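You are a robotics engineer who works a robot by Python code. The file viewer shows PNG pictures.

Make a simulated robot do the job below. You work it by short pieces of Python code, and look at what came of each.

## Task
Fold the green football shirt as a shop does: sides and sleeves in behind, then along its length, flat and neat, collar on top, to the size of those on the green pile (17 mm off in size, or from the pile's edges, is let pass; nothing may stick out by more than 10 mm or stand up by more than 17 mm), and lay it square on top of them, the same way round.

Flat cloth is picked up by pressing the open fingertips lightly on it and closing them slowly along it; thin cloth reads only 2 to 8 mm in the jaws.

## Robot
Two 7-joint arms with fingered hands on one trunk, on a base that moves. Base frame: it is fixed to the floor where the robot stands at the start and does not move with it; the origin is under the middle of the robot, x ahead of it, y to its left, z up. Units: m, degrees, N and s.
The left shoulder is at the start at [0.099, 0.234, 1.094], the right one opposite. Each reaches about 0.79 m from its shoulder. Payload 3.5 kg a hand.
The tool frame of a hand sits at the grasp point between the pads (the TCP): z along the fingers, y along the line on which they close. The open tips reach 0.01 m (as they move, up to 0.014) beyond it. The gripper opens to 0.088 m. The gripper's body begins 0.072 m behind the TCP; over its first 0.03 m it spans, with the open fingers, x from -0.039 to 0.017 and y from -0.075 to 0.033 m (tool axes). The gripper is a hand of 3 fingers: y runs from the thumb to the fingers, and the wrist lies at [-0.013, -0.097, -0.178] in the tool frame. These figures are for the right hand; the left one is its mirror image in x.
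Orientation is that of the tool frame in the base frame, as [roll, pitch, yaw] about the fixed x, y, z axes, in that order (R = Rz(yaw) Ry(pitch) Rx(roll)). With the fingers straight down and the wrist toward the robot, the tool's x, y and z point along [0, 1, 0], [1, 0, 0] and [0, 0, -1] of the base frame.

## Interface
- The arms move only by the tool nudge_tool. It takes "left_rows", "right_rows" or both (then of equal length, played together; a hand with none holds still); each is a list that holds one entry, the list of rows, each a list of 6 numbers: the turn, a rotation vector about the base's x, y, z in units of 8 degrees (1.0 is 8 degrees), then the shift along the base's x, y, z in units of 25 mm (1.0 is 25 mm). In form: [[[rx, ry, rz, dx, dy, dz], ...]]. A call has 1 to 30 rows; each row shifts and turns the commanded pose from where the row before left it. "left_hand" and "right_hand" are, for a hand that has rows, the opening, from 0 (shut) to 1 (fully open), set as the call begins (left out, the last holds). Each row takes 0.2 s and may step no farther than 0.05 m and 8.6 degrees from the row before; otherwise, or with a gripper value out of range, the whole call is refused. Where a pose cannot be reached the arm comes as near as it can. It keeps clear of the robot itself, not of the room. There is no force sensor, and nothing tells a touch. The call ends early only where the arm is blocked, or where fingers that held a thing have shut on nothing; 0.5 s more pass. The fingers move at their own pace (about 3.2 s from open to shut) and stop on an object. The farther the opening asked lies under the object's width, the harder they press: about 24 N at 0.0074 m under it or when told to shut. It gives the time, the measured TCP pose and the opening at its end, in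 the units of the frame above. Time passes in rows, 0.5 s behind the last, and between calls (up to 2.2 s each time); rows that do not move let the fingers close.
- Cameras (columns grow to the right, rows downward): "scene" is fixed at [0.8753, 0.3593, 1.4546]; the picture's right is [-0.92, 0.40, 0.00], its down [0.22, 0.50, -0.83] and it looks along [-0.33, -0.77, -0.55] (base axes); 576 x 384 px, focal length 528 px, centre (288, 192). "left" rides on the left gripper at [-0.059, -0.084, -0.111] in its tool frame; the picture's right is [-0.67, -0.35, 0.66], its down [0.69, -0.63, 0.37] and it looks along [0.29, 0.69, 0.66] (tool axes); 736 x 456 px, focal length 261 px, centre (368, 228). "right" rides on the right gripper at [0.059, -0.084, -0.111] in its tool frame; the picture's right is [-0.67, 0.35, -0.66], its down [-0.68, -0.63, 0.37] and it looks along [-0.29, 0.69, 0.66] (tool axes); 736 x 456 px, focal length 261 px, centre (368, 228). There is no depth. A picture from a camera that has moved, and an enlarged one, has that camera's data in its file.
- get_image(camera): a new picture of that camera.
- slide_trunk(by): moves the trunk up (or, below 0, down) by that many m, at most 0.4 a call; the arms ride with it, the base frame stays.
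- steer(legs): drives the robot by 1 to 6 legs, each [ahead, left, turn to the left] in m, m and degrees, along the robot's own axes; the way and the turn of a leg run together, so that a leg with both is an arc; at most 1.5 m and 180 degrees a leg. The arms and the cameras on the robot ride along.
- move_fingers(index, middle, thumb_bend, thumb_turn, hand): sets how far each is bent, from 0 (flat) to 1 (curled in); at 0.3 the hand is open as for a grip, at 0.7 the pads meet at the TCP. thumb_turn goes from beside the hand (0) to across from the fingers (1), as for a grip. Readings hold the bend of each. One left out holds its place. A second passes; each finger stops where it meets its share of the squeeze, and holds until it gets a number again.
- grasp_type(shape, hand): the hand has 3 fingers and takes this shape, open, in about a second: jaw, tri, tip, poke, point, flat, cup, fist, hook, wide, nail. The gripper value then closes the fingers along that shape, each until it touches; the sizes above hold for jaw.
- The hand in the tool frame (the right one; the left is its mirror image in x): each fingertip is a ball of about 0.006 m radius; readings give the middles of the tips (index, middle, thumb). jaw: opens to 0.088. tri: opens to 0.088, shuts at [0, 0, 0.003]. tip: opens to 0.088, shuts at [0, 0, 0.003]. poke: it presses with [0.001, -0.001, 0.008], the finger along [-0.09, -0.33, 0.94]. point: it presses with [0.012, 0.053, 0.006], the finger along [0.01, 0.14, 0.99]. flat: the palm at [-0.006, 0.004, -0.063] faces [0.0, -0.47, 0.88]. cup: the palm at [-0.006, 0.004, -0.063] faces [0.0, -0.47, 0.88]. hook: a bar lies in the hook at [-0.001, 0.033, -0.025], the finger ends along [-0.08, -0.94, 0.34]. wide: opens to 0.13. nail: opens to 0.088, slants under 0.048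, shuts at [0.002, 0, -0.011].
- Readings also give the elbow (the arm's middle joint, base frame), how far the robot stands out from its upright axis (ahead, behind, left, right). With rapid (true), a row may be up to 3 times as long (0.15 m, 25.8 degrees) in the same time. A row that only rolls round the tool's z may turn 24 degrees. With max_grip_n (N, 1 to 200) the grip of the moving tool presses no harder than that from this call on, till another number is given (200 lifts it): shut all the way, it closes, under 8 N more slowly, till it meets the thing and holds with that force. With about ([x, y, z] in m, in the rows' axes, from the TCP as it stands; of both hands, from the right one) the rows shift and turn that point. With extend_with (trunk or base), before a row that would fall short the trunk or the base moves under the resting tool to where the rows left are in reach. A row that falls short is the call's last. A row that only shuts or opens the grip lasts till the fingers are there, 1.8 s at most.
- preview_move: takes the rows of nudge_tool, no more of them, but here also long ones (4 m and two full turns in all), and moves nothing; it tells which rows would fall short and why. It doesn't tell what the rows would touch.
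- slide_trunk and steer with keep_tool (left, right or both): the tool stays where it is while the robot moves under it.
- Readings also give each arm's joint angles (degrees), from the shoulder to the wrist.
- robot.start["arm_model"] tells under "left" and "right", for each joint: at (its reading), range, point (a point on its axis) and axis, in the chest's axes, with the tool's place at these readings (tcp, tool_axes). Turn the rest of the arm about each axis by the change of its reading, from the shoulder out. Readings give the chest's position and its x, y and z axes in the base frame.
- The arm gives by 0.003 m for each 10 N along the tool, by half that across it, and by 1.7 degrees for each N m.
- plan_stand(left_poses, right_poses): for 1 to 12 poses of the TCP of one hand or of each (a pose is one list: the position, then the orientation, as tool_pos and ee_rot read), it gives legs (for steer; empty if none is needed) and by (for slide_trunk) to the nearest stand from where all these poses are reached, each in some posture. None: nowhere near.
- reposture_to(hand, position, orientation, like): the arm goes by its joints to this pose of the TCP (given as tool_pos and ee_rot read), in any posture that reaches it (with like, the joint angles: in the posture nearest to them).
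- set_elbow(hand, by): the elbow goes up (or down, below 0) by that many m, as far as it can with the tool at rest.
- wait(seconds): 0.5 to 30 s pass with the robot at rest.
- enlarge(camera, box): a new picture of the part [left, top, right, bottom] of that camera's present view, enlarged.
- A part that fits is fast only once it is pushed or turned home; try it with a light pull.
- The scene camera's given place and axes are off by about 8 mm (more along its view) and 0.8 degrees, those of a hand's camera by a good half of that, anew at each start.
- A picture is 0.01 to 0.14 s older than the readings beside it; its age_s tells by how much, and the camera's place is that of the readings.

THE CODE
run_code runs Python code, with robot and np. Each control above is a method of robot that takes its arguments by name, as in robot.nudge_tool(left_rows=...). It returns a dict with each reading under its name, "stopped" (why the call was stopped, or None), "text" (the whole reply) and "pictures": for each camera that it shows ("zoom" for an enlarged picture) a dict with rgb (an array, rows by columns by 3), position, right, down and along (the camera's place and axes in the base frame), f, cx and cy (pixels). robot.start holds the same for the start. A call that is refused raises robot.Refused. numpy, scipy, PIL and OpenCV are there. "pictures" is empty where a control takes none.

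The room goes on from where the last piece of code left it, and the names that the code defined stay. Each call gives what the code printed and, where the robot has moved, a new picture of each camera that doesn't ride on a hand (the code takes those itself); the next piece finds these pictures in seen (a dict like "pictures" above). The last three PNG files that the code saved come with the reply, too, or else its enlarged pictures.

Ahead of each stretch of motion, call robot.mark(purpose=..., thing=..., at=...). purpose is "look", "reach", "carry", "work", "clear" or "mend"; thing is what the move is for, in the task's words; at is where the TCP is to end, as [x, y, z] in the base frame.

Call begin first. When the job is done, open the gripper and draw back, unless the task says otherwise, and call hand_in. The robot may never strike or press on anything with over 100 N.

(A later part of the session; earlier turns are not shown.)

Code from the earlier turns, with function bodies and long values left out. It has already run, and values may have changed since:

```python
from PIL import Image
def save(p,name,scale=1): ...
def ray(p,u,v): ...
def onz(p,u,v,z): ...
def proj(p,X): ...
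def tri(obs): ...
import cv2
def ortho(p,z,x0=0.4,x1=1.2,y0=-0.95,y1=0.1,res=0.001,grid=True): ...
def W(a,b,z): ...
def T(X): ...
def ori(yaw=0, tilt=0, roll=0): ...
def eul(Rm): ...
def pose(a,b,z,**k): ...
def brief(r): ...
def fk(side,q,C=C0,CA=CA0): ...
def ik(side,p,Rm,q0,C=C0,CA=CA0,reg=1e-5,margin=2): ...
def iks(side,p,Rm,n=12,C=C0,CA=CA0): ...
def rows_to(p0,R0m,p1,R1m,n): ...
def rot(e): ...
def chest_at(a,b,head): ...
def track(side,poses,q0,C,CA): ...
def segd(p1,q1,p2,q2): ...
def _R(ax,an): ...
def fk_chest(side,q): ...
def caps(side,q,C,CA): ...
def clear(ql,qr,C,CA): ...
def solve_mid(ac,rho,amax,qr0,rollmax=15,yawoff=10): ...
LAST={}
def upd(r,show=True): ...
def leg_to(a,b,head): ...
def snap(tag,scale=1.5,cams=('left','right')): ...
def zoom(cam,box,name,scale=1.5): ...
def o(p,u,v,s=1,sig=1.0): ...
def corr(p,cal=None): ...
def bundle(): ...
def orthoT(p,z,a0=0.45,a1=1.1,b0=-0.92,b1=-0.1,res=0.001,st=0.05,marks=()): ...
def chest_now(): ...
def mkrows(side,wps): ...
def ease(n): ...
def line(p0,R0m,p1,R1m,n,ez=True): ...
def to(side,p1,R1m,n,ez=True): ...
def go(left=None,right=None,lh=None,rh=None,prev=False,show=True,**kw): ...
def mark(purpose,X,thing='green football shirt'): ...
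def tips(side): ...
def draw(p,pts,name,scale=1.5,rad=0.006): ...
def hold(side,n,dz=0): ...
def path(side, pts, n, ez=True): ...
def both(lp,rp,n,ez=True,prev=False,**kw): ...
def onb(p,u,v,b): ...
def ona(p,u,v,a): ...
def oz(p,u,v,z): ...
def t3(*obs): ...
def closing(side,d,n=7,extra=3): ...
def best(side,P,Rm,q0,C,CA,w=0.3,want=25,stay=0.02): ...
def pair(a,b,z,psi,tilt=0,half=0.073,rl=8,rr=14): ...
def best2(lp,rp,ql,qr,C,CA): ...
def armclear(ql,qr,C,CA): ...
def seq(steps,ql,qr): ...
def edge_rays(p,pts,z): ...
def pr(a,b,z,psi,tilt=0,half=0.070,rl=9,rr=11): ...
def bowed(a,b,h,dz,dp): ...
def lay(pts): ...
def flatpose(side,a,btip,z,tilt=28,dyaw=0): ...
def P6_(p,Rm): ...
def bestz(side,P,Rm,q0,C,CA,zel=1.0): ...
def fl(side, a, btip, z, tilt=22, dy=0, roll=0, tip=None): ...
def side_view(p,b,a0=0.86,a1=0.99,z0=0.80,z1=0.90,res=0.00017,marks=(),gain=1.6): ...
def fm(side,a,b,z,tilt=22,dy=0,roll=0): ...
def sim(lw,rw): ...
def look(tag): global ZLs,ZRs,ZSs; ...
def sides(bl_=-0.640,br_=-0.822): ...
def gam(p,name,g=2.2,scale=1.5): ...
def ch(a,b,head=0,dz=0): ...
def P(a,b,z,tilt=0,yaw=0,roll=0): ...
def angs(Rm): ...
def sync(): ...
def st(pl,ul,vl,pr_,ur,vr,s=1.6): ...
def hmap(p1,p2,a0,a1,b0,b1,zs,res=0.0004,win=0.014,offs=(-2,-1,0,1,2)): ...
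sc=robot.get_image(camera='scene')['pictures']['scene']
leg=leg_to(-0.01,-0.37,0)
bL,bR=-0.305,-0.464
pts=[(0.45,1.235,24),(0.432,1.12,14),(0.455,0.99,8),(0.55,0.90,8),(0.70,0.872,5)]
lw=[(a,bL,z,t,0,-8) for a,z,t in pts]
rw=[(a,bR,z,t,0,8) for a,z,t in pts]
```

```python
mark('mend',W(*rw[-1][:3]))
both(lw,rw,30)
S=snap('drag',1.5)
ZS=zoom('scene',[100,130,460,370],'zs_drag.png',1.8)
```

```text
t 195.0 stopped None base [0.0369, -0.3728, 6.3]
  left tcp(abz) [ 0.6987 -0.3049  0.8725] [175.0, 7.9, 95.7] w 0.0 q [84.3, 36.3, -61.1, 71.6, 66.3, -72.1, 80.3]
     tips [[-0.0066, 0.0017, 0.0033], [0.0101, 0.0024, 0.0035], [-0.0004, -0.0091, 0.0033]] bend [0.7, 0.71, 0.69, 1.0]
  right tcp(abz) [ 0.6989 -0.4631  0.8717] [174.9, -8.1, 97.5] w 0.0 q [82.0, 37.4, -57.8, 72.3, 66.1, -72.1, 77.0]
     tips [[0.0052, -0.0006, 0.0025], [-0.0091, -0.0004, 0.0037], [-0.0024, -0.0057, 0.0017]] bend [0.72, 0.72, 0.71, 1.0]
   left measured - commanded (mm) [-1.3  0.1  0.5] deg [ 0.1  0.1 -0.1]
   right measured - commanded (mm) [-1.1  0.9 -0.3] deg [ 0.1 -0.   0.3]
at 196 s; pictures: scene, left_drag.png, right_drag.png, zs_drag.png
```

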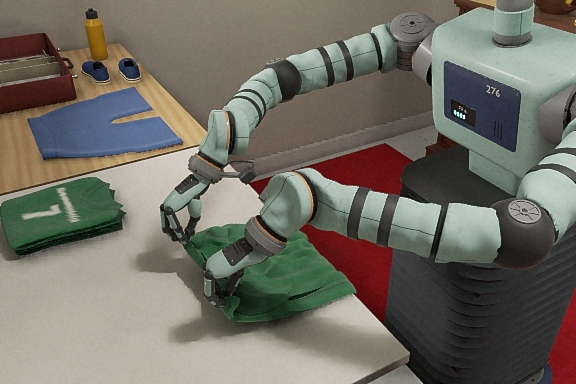

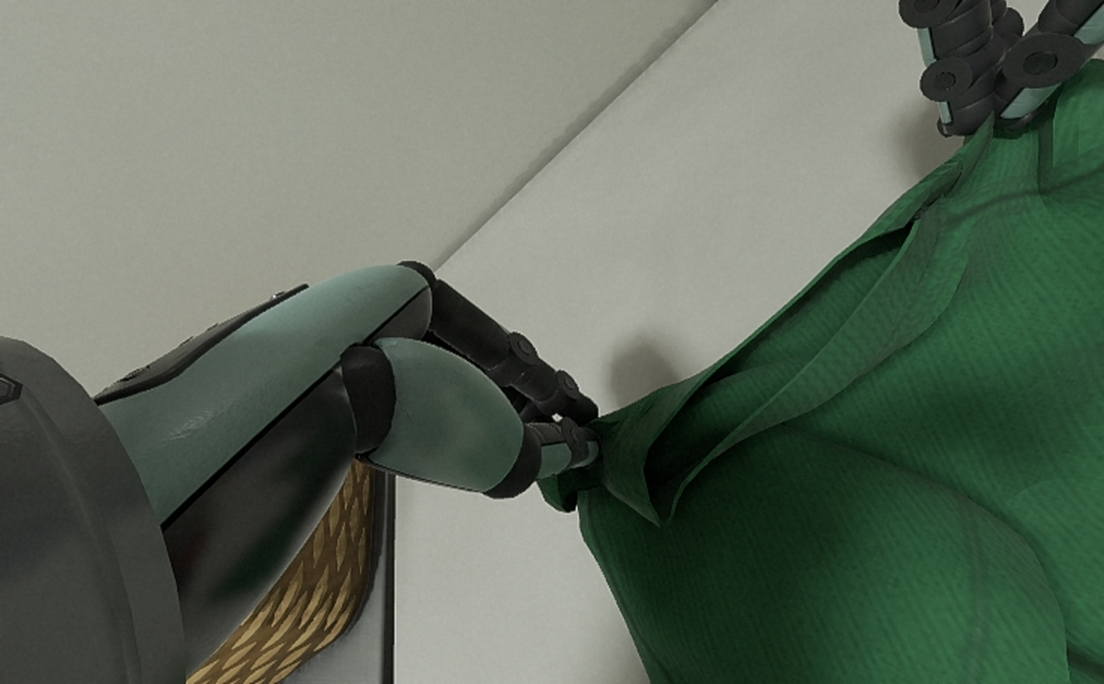

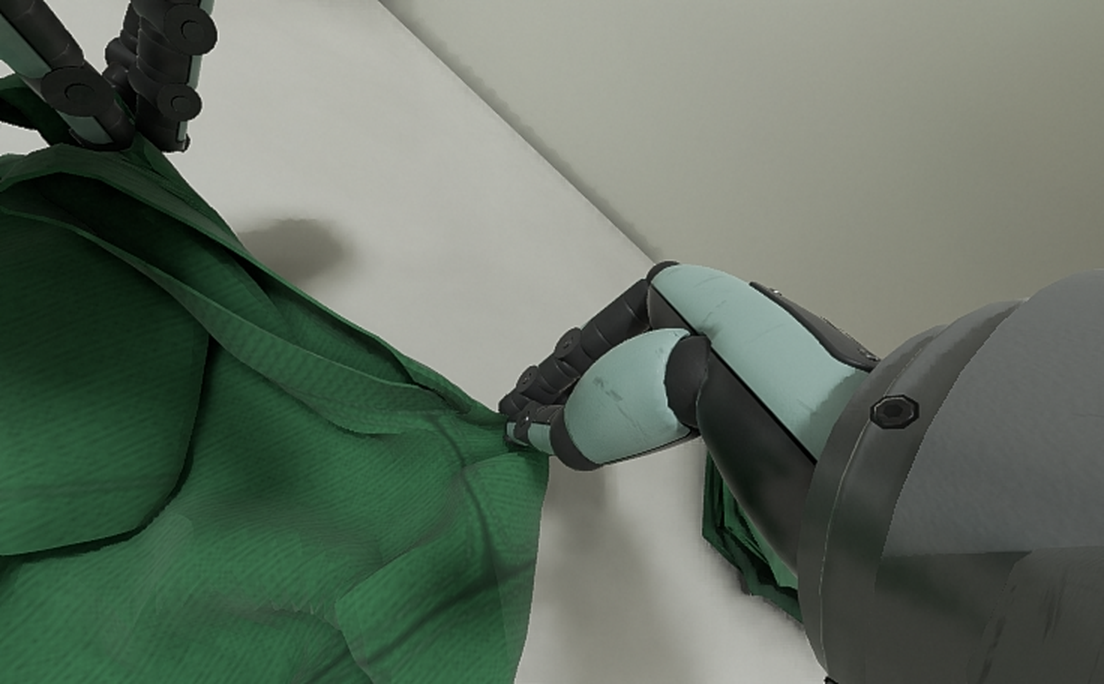

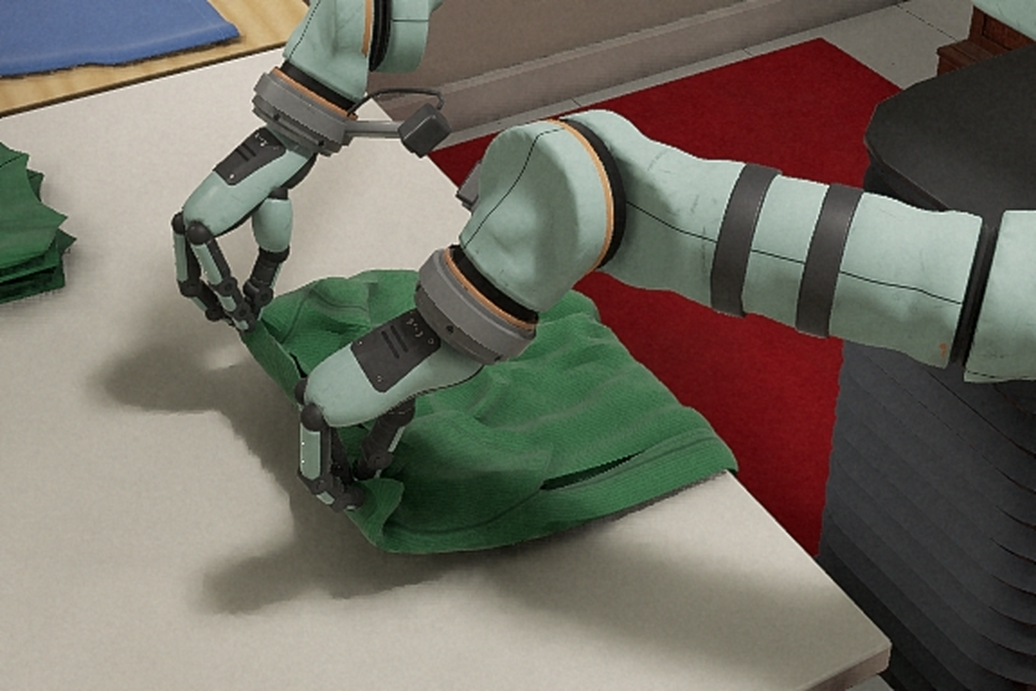

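```python
leg=leg_to(0.185,-0.3746,0); print(leg)
mark('mend',W(0.89,-0.463,0.872))
r=upd(robot.steer(legs=[leg])); sync(); print(T(np.r_[LAST['robot x, y, heading'][:2],0]))
S=snap('drag2',1.5)
ZS=zoom('scene',[40,130,400,370],'zs_drag2.png',1.8)
```

```text
[0.1905391966802319, 0.000313340316538907, 0.20000000000000018]
t 197.6 stopped None base [0.2227, -0.3474, 6.7]
  left tcp(abz) [ 0.8905 -0.3037  0.8705] [175.0, 7.9, 95.9] w 0.0 q [84.2, 36.6, -61.1, 72.2, 66.1, -72.4, 80.8]
     tips [[-0.0066, 0.0017, 0.0033], [0.0101, 0.0024, 0.0035], [-0.0004, -0.0091, 0.0033]] bend [0.7, 0.71, 0.69, 1.0]
  right tcp(abz) [ 0.8909 -0.4618  0.8709] [174.9, -8.1, 97.6] w 0.0 q [82.0, 37.7, -57.8, 73.1, 66.0, -72.5, 77.5]
     tips [[0.0052, -0.0006, 0.0025], [-0.0091, -0.0004, 0.0037], [-0.0024, -0.0057, 0.0017]] bend [0.72, 0.72, 0.71, 1.0]
{'left': array([ 5. ,  0.1, -7.9]), 'right': array([5. , 0.4, 8.1])} {'left': array([ 0.8905, -0.3037,  0.8705]), 'right': array([ 0.8909, -0.4618,  0.8709])}
[ 0.1819 -0.3704  0.    ]
at 198 s; pictures: scene, left_drag2.png, right_drag2.png, zs_drag2.png
```

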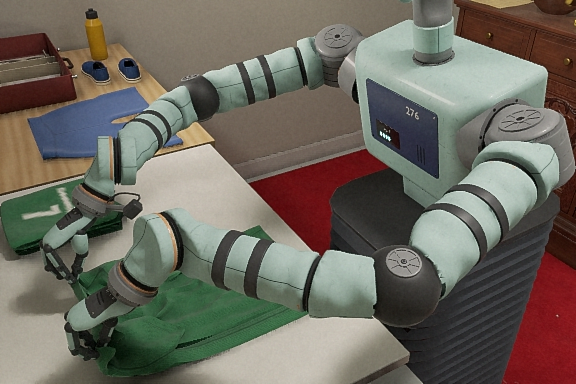

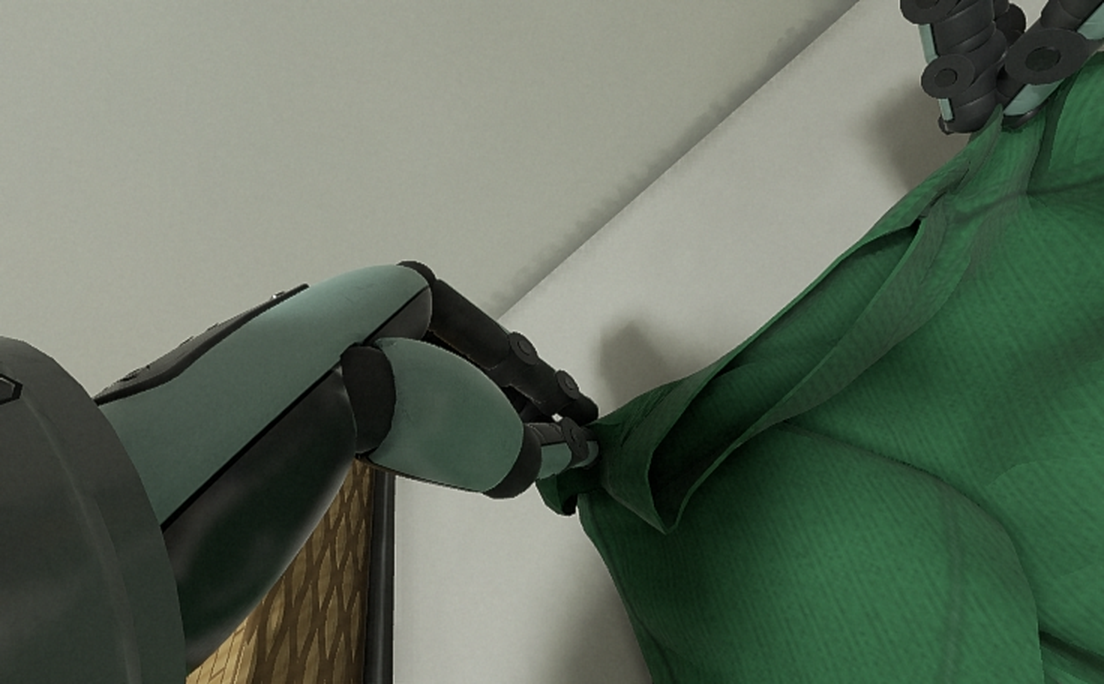

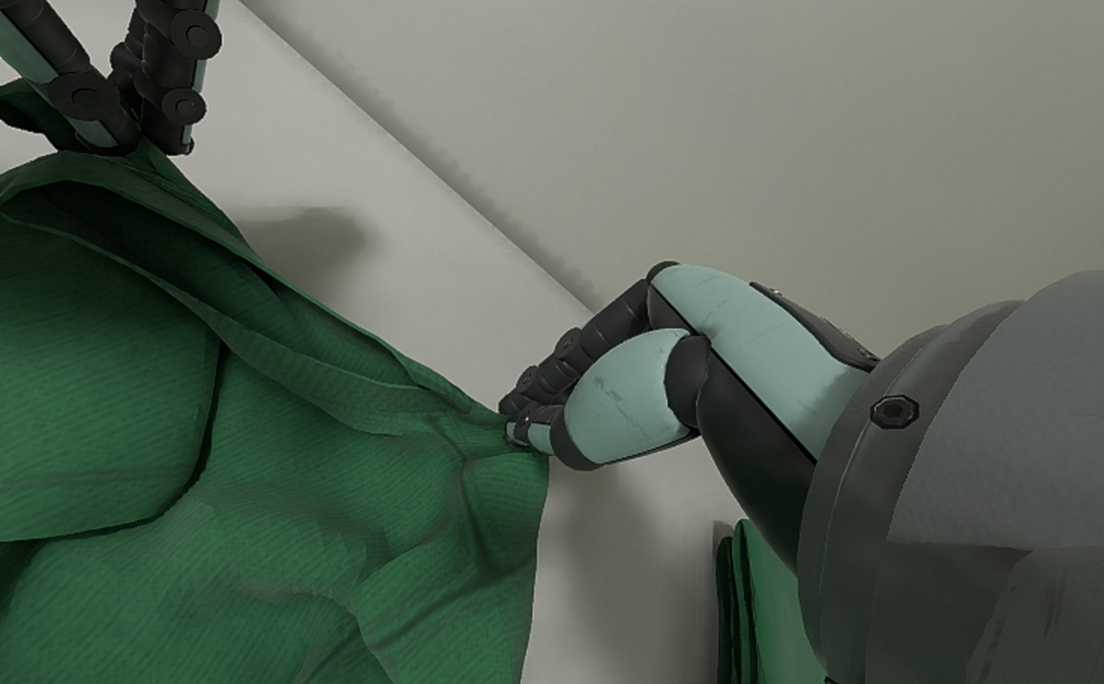

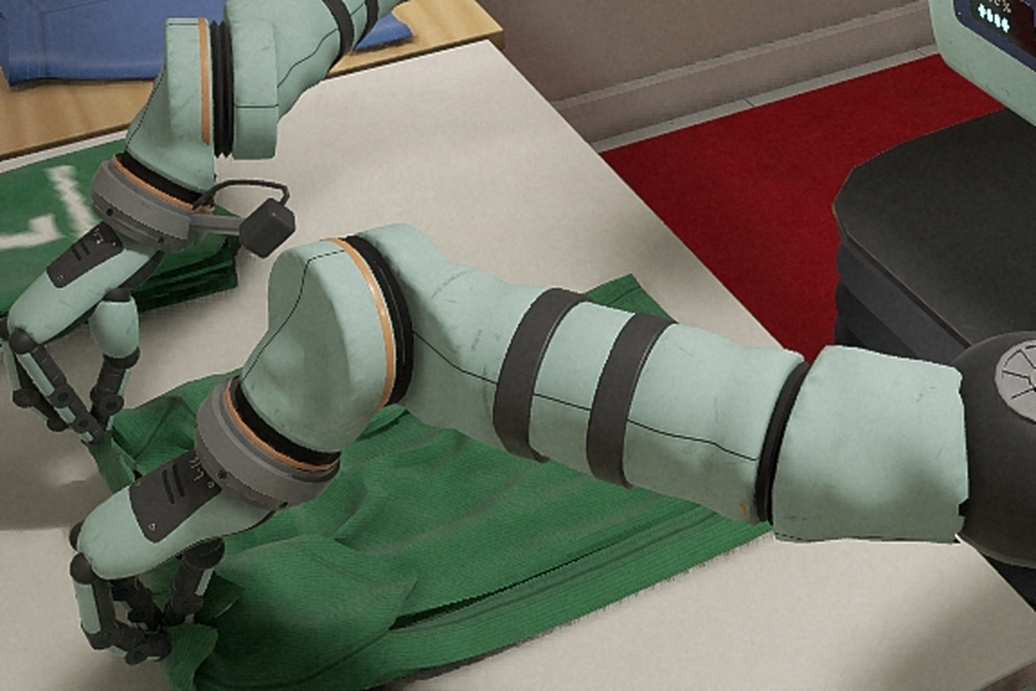

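```python
print('R hem corner',oz(ZS,632/1.8,275/1.8,0.801),'hem',oz(ZS,668/1.8,317/1.8,0.801),'L',oz(ZS,770/1.8,532/1.8,0.801),'table edge',oz(ZS,490/1.8,40/1.8,0.799),oz(ZS,790/1.8,352/1.8,0.799))
Image.fromarray(orthoT(ZS,0.803,0.45,1.0,-0.7,-0.1,0.0007)).save('o.png')
```

```text
R hem corner [ 0.5215 -0.5216  0.801 ] hem [ 0.5221 -0.4669  0.801 ] L [ 0.5658 -0.2637  0.801 ] table edge [ 0.4689 -0.9036  0.799 ] [ 0.4682 -0.3963  0.799 ]
at 198 s; pictures: o.png
```

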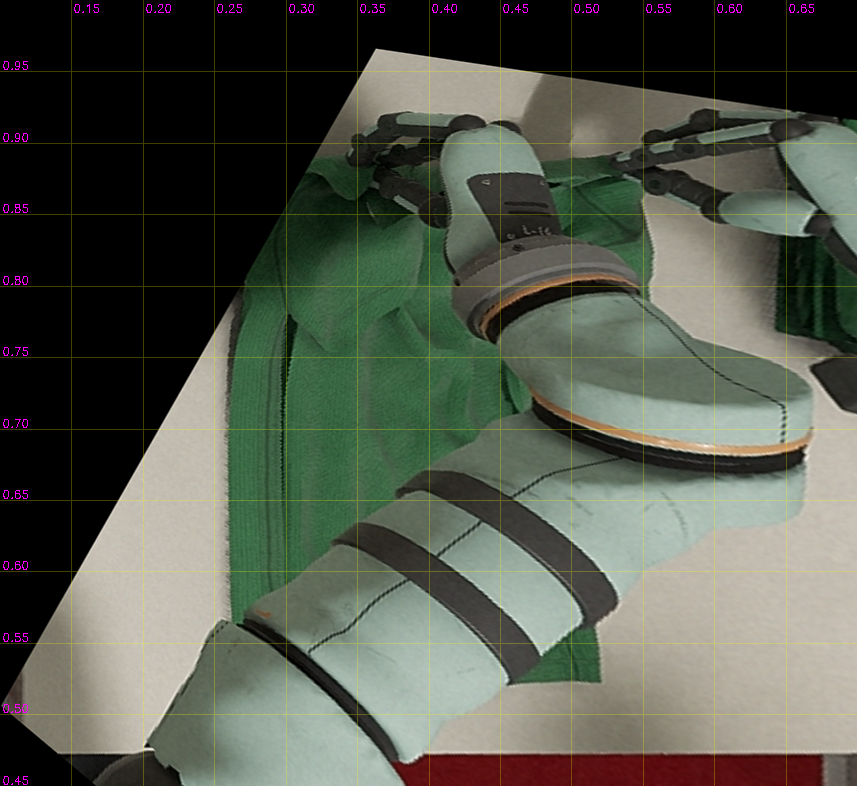

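```python
lw=[(0.906,-0.302,0.824,-10,0,-8)]; rw=[(0.906,-0.464,0.824,-10,0,8)]
sim(lw,rw)
r=both(lw,rw,6,prev=True)
if 'every row is in reach' in r['text']:
    mark('mend',W(*rw[-1][:3]))
    both(lw,rw,6)
    mark('clear',W(0.915,-0.466,0.87))
    both([(0.909,-0.302,0.830,-10,0,-8)],[(0.909,-0.464,0.830,-10,0,8)],6,lh=0.45,rh=0.45,show=False)
    both([(0.915,-0.30,0.875,-3,0,-8)],[(0.915,-0.466,0.875,-3,0,8)],5)
    S=snap('rel',1.5)
```

```text
left 0.0 [88, 22, -55, 39, 80, -74, 58] elbow [ 0.584 -0.137  1.026]
   right 0.0 [86, 24, -53, 41, 80, -75, 57] elbow [ 0.581 -0.625  1.022]
every row is in reach
left fingertips at the last pose, as now bent (base frame): [[0.935, -0.204, 0.823], [0.932, -0.188, 0.82], [0.923, -0.199, 0.824]]
right fingertips at the last pose, as now bent (base frame): [[0.949, -0.354, 0.825], [0.951, -0.368, 0.822], [0.945, -0.361, 0.825]]
t 200.4 stopped None base [0.2227, -0.3474, 6.7]
  left tcp(abz) [ 0.9047 -0.3026  0.8259] [-170.0, 7.9, 97.9] w 0.0 q [88.2, 22.9, -58.0, 39.2, 82.3, -72.7, 58.1]
     tips [[-0.0066, 0.0017, 0.0033], [0.0099, 0.0005, 0.0036], [-0.0004, -0.0091, 0.0033]] bend [0.7, 0.71, 0.69, 1.0]
  right tcp(abz) [ 0.9039 -0.4646  0.8263] [-170.1, -7.7, 95.3] w 0.0 q [86.6, 24.9, -55.7, 41.7, 81.2, -74.0, 57.4]
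     tips [[0.0052, -0.0006, 0.0025], [-0.0091, -0.0004, 0.0037], [-0.0024, -0.0057, 0.0017]] bend [0.72, 0.72, 0.71, 1.0]
   left measured - commanded (mm) [-1.3 -0.6  1.9] deg [-0.  -0.1  0. ]
   right measured - commanded (mm) [-2.1 -0.6  2.3] deg [-0.2 -0.2  0.2]
t 204.3 stopped None base [0.2227, -0.3474, 6.7]
  left tcp(abz) [ 0.9135 -0.2998  0.8771] [-177.3, 8.0, 96.9] w 0.039 q [89.1, 29.1, -57.9, 51.5, 77.8, -73.6, 65.4]
     tips [[-0.0055, 0.0261, 0.0041], [0.0092, 0.0259, 0.0031], [0.0004, -0.0259, 0.0024]] bend [0.51, 0.52, 0.53, 1.0]
  right tcp(abz) [ 0.9126 -0.4668  0.8771] [-177.1, -8.1, 96.2] w 0.0381 q [87.4, 30.6, -55.1, 53.0, 77.4, -74.7, 63.7]
     tips [[0.0057, 0.025, 0.003], [-0.0104, 0.0255, 0.0033], [-0.0002, -0.0268, 0.0037]] bend [0.52, 0.52, 0.53, 1.0]
   left measured - commanded (mm) [-1.5  0.2  2.1] deg [ 0.  -0.3  0. ]
   right measured - commanded (mm) [-2.4 -0.8  2.1] deg [ 0.1 -0.1  0.1]
at 204 s; pictures: scene, left_rel.png, right_rel.png
```

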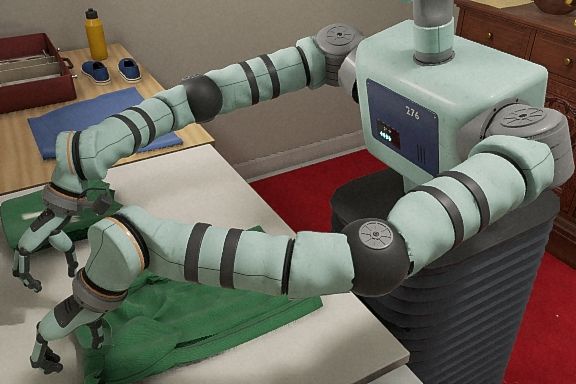

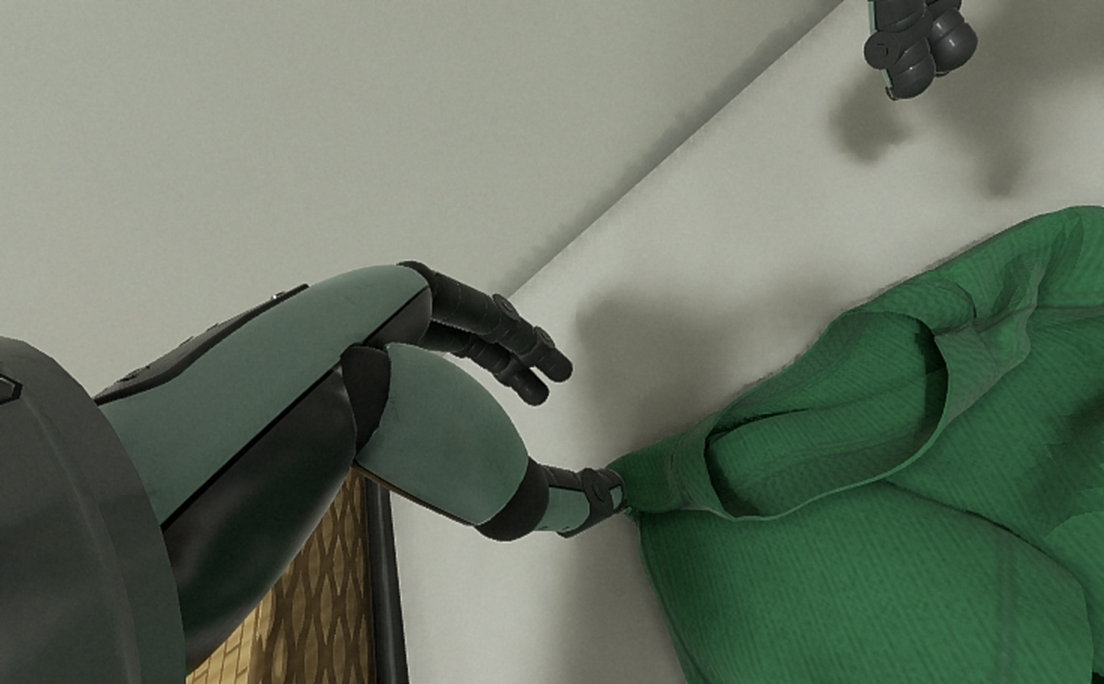

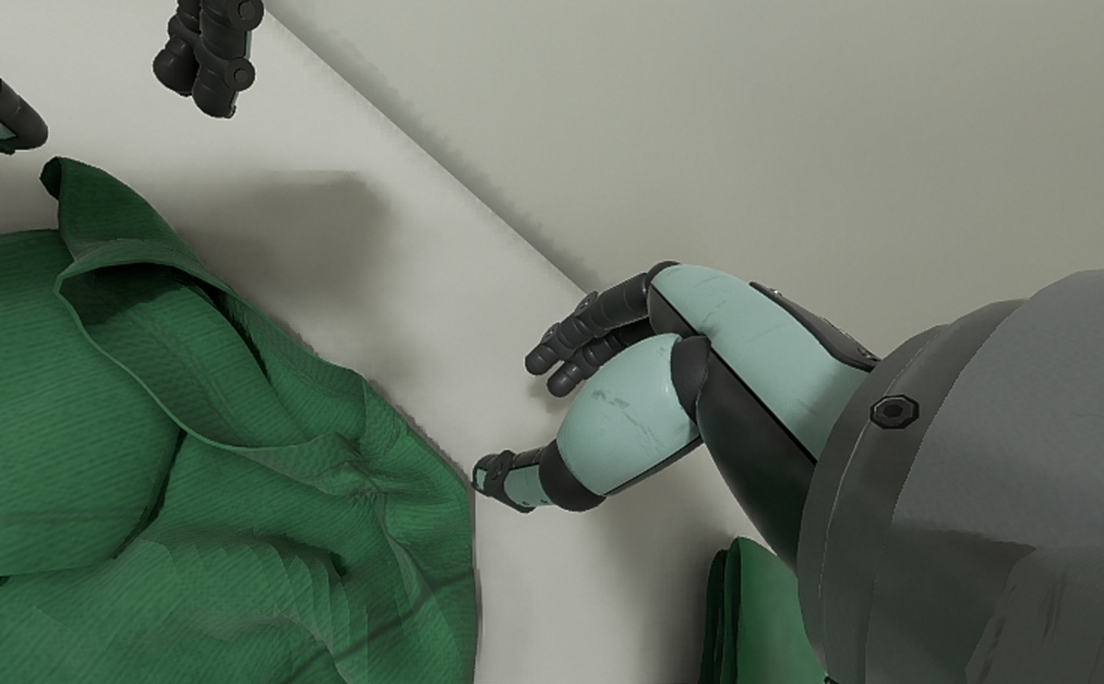

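```python
lw=[(0.85,-0.285,0.96,-3,0,-4),(0.66,-0.265,1.02,-12,0,0)]; rw=[(0.85,-0.485,0.96,-3,0,4),(0.66,-0.505,1.02,-12,0,0)]
sim(lw,rw)
r=both(lw,rw,12,prev=True)
if 'every row is in reach' in r['text']:
    mark('look',W(*rw[-1][:3]))
    both(lw,rw,12)
    S=snap('ov',1.5)
    ZS=zoom('scene',[0,170,360,384],'zs_ov.png',1.8)
```

```text
left 0.0 [94, 42, -60, 77, 89, -92, 83] elbow [ 0.573 -0.05   1.091]
   left 0.0 [110, 63, -71, 117, 120, -107, 113] elbow [0.522 0.022 1.189]
   right 0.0 [91, 44, -57, 78, 88, -93, 81] elbow [ 0.567 -0.713  1.084]
   right 0.0 [107, 67, -67, 118, 120, -108, 111] elbow [ 0.511 -0.788  1.18 ]
every row is in reach
left fingertips at the last pose, as now bent (base frame): [[0.709, -0.191, 1.012], [0.707, -0.177, 1.013], [0.658, -0.192, 1.024]]
right fingertips at the last pose, as now bent (base frame): [[0.735, -0.419, 1.013], [0.736, -0.434, 1.013], [0.684, -0.43, 1.024]]
t 207.1 stopped None base [0.2227, -0.3474, 6.7]
  left tcp(abz) [ 0.6576 -0.2646  1.0221] [-168.3, 0.2, 96.5] w 0.039 q [105.5, 62.6, -64.5, 117.9, 120.6, -112.2, 115.7]
     tips [[-0.0055, 0.0261, 0.0041], [0.0092, 0.0259, 0.0031], [0.0004, -0.0259, 0.0024]] bend [0.51, 0.52, 0.53, 1.0]
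  right tcp(abz) [ 0.6566 -0.5049  1.0225] [-168.4, 0.2, 96.3] w 0.0381 q [102.9, 65.4, -61.9, 119.1, 121.1, -113.5, 114.1]
     tips [[0.0057, 0.025, 0.003], [-0.0104, 0.0255, 0.0033], [-0.0002, -0.0268, 0.0037]] bend [0.52, 0.52, 0.53, 1.0]
   left measured - commanded (mm) [-2.4  0.4  2.1] deg [-0.2 -0.3  0. ]
   right measured - commanded (mm) [-3.4  0.1  2.5] deg [-0.2 -0.4 -0.2]
at 207 s; pictures: scene, left_ov.png, right_ov.png, zs_ov.png
```

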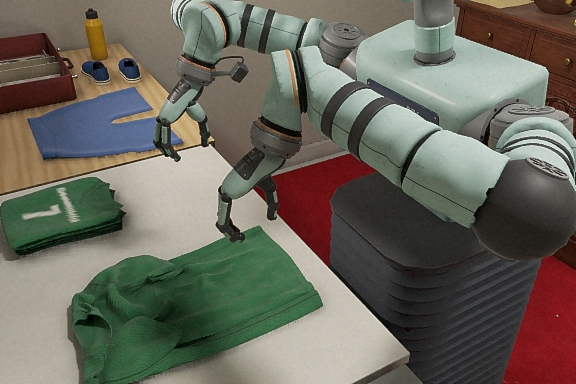

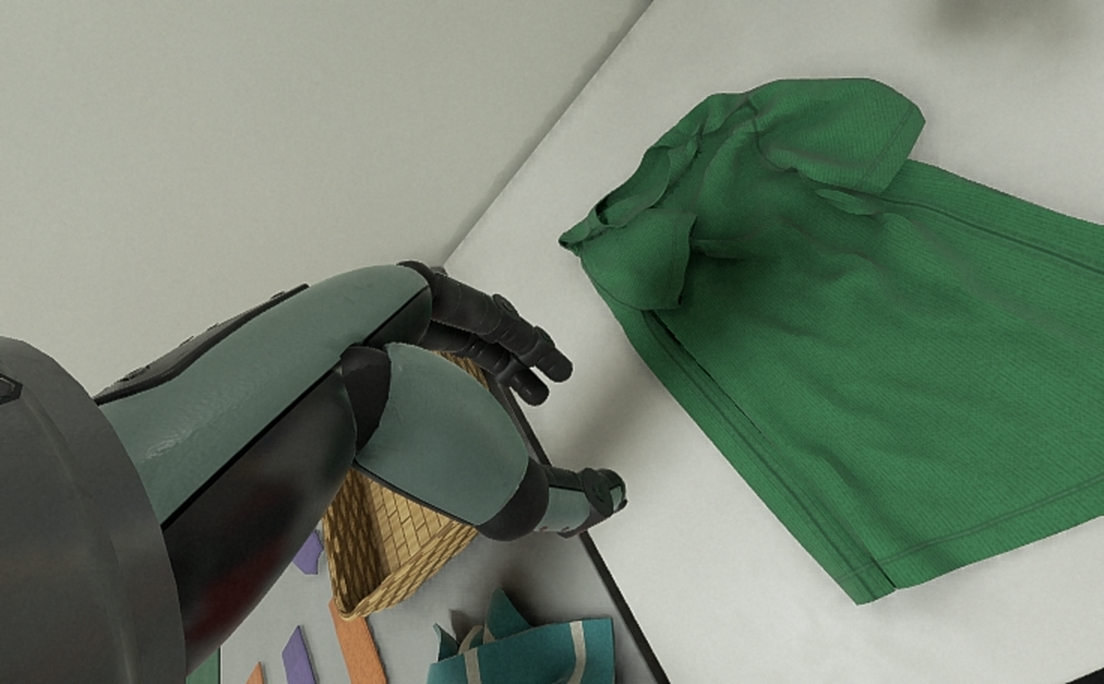

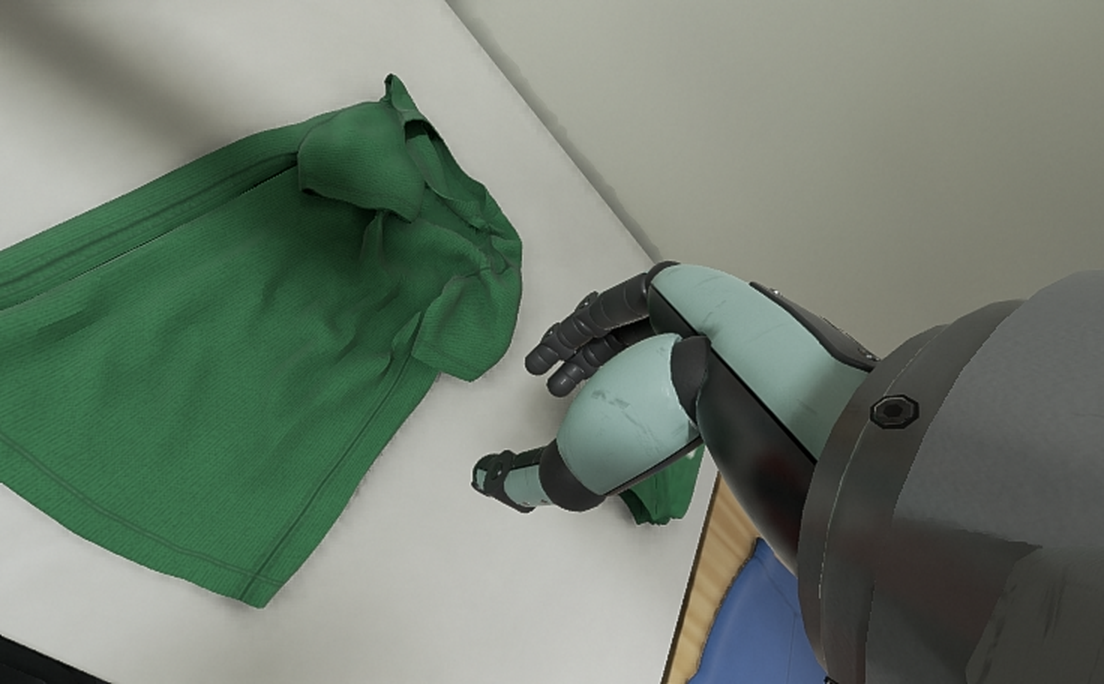

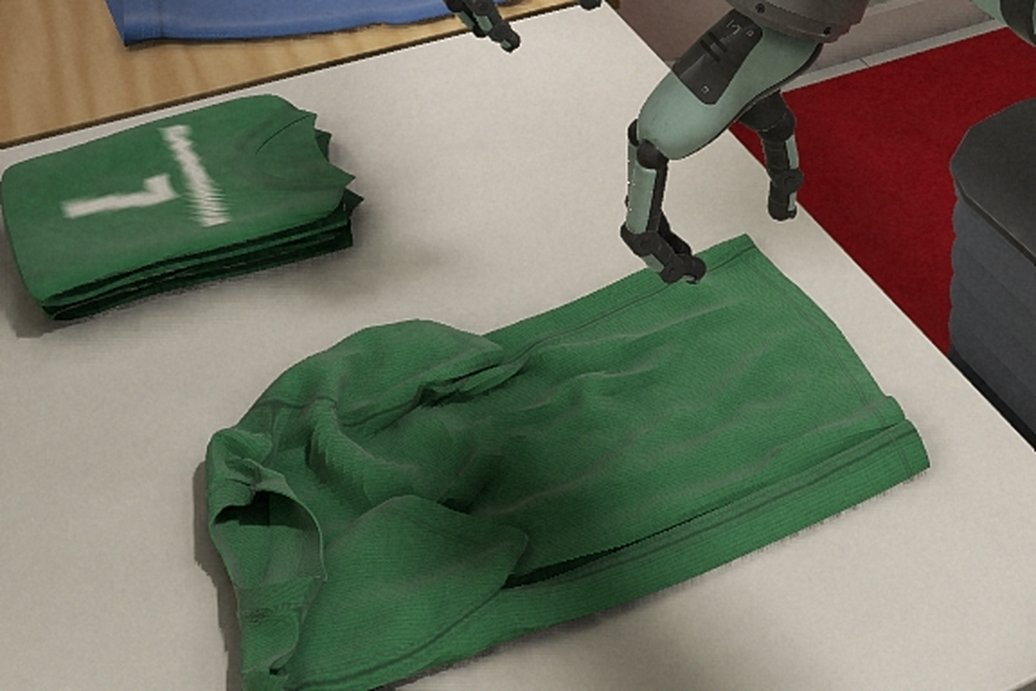

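```python
ZL=zoom('left',[350,30,736,420],'zl.png'); ZR=zoom('right',[0,30,386,420],'zr.png')
ZL2=zoom('left',[360,40,630,230],'zl2.png',1.6); ZR2=zoom('right',[160,35,370,270],'zr2.png',1.6)
im=np.hstack([orthoT(p,0.808,0.48,0.96,-0.6,-0.2,0.0007) for p in (ZL,ZR)])
Image.fromarray(im).save('o.png')
```

```text
at 207 s; pictures: zl2.png, zr2.png, o.png
```

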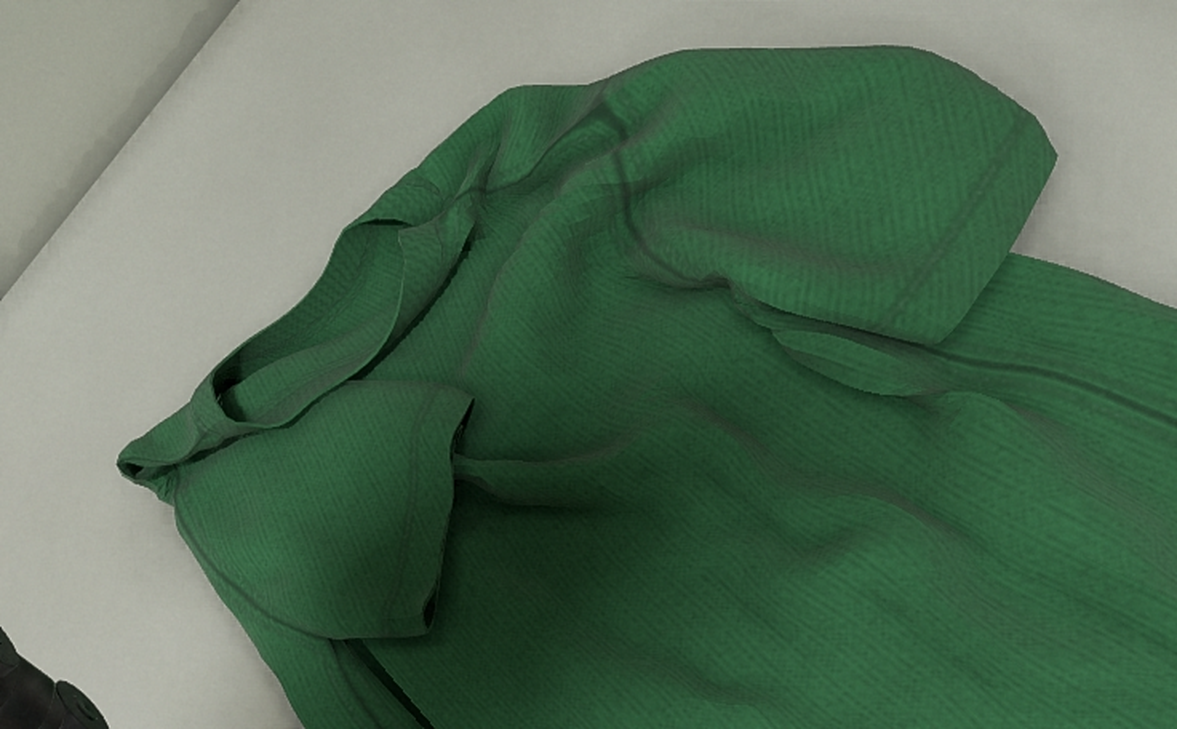

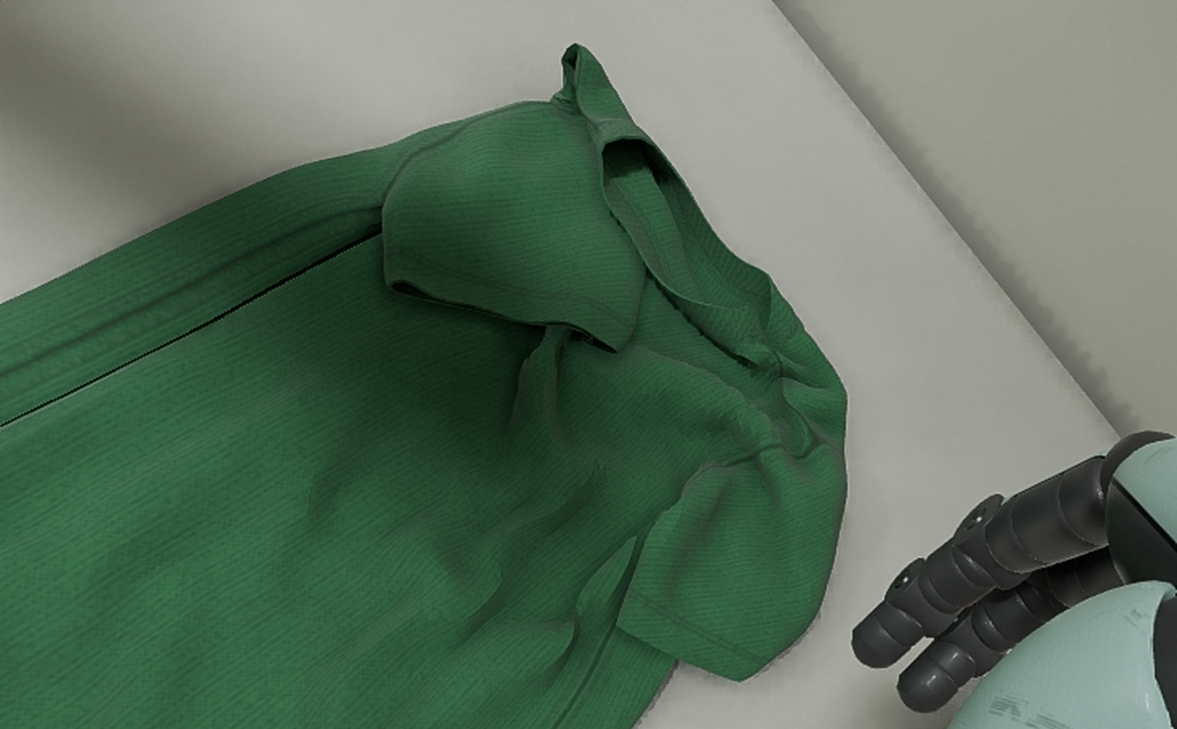

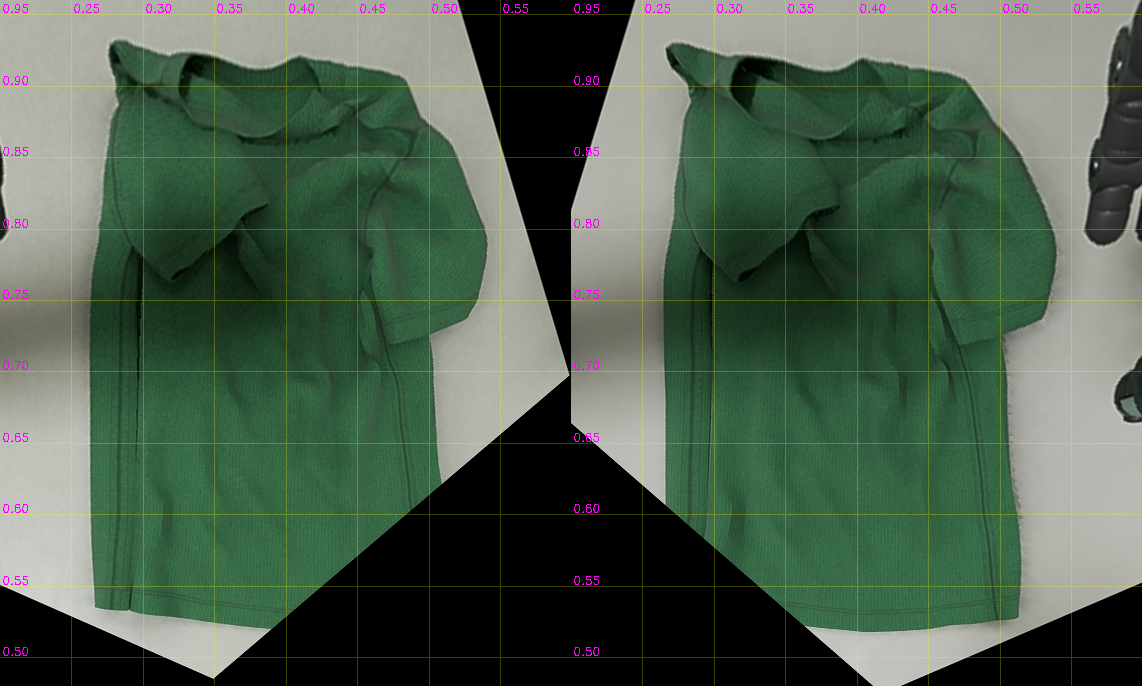

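```python
pts={'L sleeve top corner':(473,399,616,352),'L sleeve low corner':(428,633,388,287),'R sleeve top corner':(1056,155,740,680),'R sleeve low corner':(940,343,617,626),'L peak':(118,462,575,45),'R shoulder end':(618,125,815,445),'R collar end':(478,190,778,372),'L collar end':(228,425,603,150),'L sleeve hem mid':(455,462,565,325)}
for k,(a,b,c,d) in pts.items(): print(k,*st(ZL2,a,b,ZR2,c,d))
Z,Cc,_=hmap(ZL2,ZR2,0.70,0.94,-0.55,-0.26,np.arange(0.798,0.85,0.001),res=0.0006,win=0.016,offs=(-1,0,1))
def showZ(Z,Cc,p,a0,a1,b0,b1,res,z0,z1,zo=0.815):
    col=cv2.applyColorMap(np.clip((Z-z0)/(z1-z0)*255,0,255).astype(np.uint8),cv2.COLORMAP_JET)[...,::-1].copy(); col[Cc<0.45]=0
    o=orthoT(p,zo,a0,a1,b0,b1,res,0.02); return np.hstack([o,cv2.addWeighted(col,0.7,o,0.3,0)])
Image.fromarray(showZ(Z,Cc,ZL2,0.70,0.94,-0.55,-0.26,0.0006,0.798,0.85)).resize((1450,600)).save('o.png')
for nm,a_,b_ in [('L',np.arange(0.86,0.785,-0.01),np.arange(-0.34,-0.391,-0.01)),('R',np.arange(0.80,0.725,-0.01),np.arange(-0.49,-0.541,-0.01))]:
    print(nm,np.round(b_,2))
    for a in a_: print(round(a,2),' '.join('%.3f(%.1f)'%(Z[int((0.94-a)/0.0006),int((-0.26-b)/0.0006)],Cc[int((0.94-a)/0.0006),int((-0.26-b)/0.0006)]) for b in b_))
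p=S['left']
for z in [0.79,0.85,0.9]: print(z,'basket near corner',np.round(oz(p,350/1.5,617/1.5,z),3),np.round(oz(p,475/1.5,537/1.5,z),3),np.round(oz(p,470/1.5,365/1.5,z),3))
```

```text
L sleeve top corner [ 0.8161 -0.3877  0.8091] [[0.9, 0.9], [0.7, -0.7]]
L sleeve low corner [ 0.7593 -0.3191  0.8135] [[0.5, 0.5], [0.5, -0.4]]
R sleeve top corner [ 0.7396 -0.5298  0.8035] [[0.3, 0.2], [0.1, -0.1]]
R sleeve low corner [ 0.7188 -0.472   0.8088] [[0.8, 0.6], [0.5, -0.5]]
L peak [ 0.8983 -0.2822  0.838 ] [[1.4, 1.2], [1.0, -1.3]]
R shoulder end [ 0.8475 -0.4808  0.8231] [[-3.5, -3.8], [-2.5, 2.3]]
R collar end [ 0.8723 -0.4433  0.8176] [[2.0, 1.9], [1.3, -1.4]]
L collar end [ 0.8719 -0.3227  0.8336] [[1.1, 1.0], [0.8, -0.9]]
L sleeve hem mid [ 0.8025 -0.3671  0.813 ] [[-1.5, -1.5], [-1.2, 1.1]]
L [-0.34 -0.35 -0.36 -0.37 -0.38 -0.39]
0.86 0.824(0.7) 0.826(0.9) 0.824(0.8) 0.822(0.8) 0.815(0.8) 0.817(0.9)
0.85 0.827(0.7) 0.827(0.9) 0.824(0.8) 0.823(0.8) 0.814(0.9) 0.817(0.9)
0.84 0.833(0.5) 0.833(0.8) 0.833(0.7) 0.831(0.7) 0.813(0.7) 0.825(0.8)
0.83 0.815(0.4) 0.843(0.5) 0.819(0.6) 0.839(0.5) 0.810(0.7) 0.809(0.8)
0.82 0.814(0.6) 0.817(0.4) 0.819(0.7) 0.818(0.7) 0.810(0.8) 0.808(0.8)
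0.81 0.814(0.6) 0.816(0.6) 0.819(0.8) 0.819(0.8) 0.810(0.8) 0.808(0.8)
0.8 0.814(0.7) 0.815(0.8) 0.816(0.8) 0.817(0.7) 0.811(0.7) 0.808(0.6)
0.79 0.815(0.8) 0.815(0.9) 0.815(0.8) 0.815(0.7) 0.814(0.7) 0.809(0.6)
R [-0.49 -0.5  -0.51 -0.52 -0.53 -0.54]
0.8 0.812(0.6) 0.813(0.4) 0.819(0.3) 0.815(0.8) 0.814(0.9) 0.813(0.8)
0.79 0.814(0.6) 0.815(0.5) 0.816(0.5) 0.815(0.6) 0.813(0.9) 0.812(0.8)
0.78 0.815(0.6) 0.817(0.6) 0.818(0.7) 0.817(0.4) 0.809(0.8) 0.809(0.8)
0.77 0.814(0.6) 0.817(0.7) 0.818(0.8) 0.807(0.4) 0.807(0.8) 0.806(0.8)
0.76 0.815(0.6) 0.817(0.7) 0.817(0.7) 0.807(0.5) 0.807(0.8) 0.806(0.8)
0.75 0.816(0.8) 0.816(0.8) 0.815(0.6) 0.802(0.7) 0.803(0.8) 0.804(0.8)
0.74 0.816(0.8) 0.815(0.7) 0.805(0.8) 0.802(0.9) 0.802(1.0) 0.802(0.9)
0.73 0.803(0.8) 0.802(0.8) 0.802(0.9) 0.803(0.9) 0.803(0.8) 0.807(0.9)
0.79 basket near corner [0.77  0.274 0.79 ] [0.737 0.016 0.79 ] [ 0.917 -0.081  0.79 ]
0.85 basket near corner [0.741 0.173 0.85 ] [ 0.714 -0.042  0.85 ] [ 0.864 -0.122  0.85 ]
0.9 basket near corner [0.718 0.088 0.9  ] [ 0.695 -0.089  0.9  ] [ 0.819 -0.156  0.9  ]
at 207 s; pictures: o.png
```

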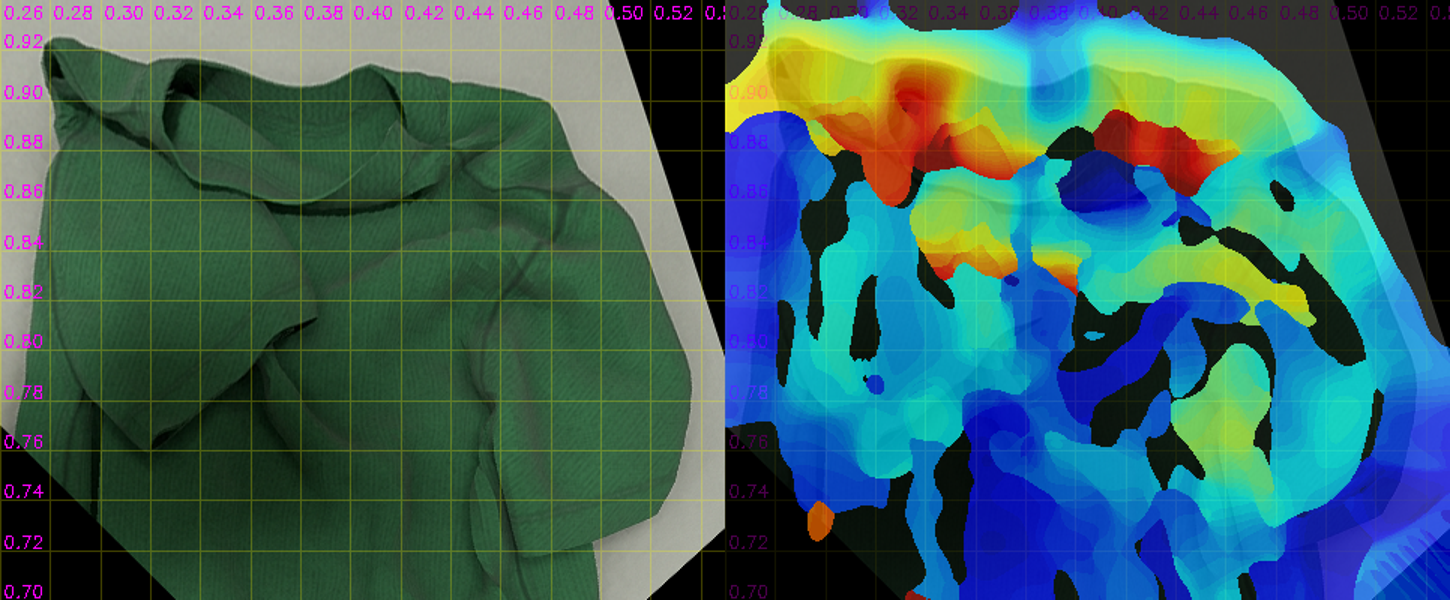

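```python
ZB=zoom('left',[190,210,450,456],'zb.png',1.6)
SC=robot.get_image(camera='scene')['pictures']['scene']; SC['cam']='scene'
Image.fromarray(orthoT(S['left'],0.79,0.5,1.1,-0.3,0.35,0.0009)).save('o.png')
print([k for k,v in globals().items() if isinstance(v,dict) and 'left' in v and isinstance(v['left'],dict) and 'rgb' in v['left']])
```

```text
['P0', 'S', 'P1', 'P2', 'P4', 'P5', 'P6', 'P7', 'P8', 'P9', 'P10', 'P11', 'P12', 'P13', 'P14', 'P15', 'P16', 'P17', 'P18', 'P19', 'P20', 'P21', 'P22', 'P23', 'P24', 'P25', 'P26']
at 207 s; pictures: zb.png, o.png
```

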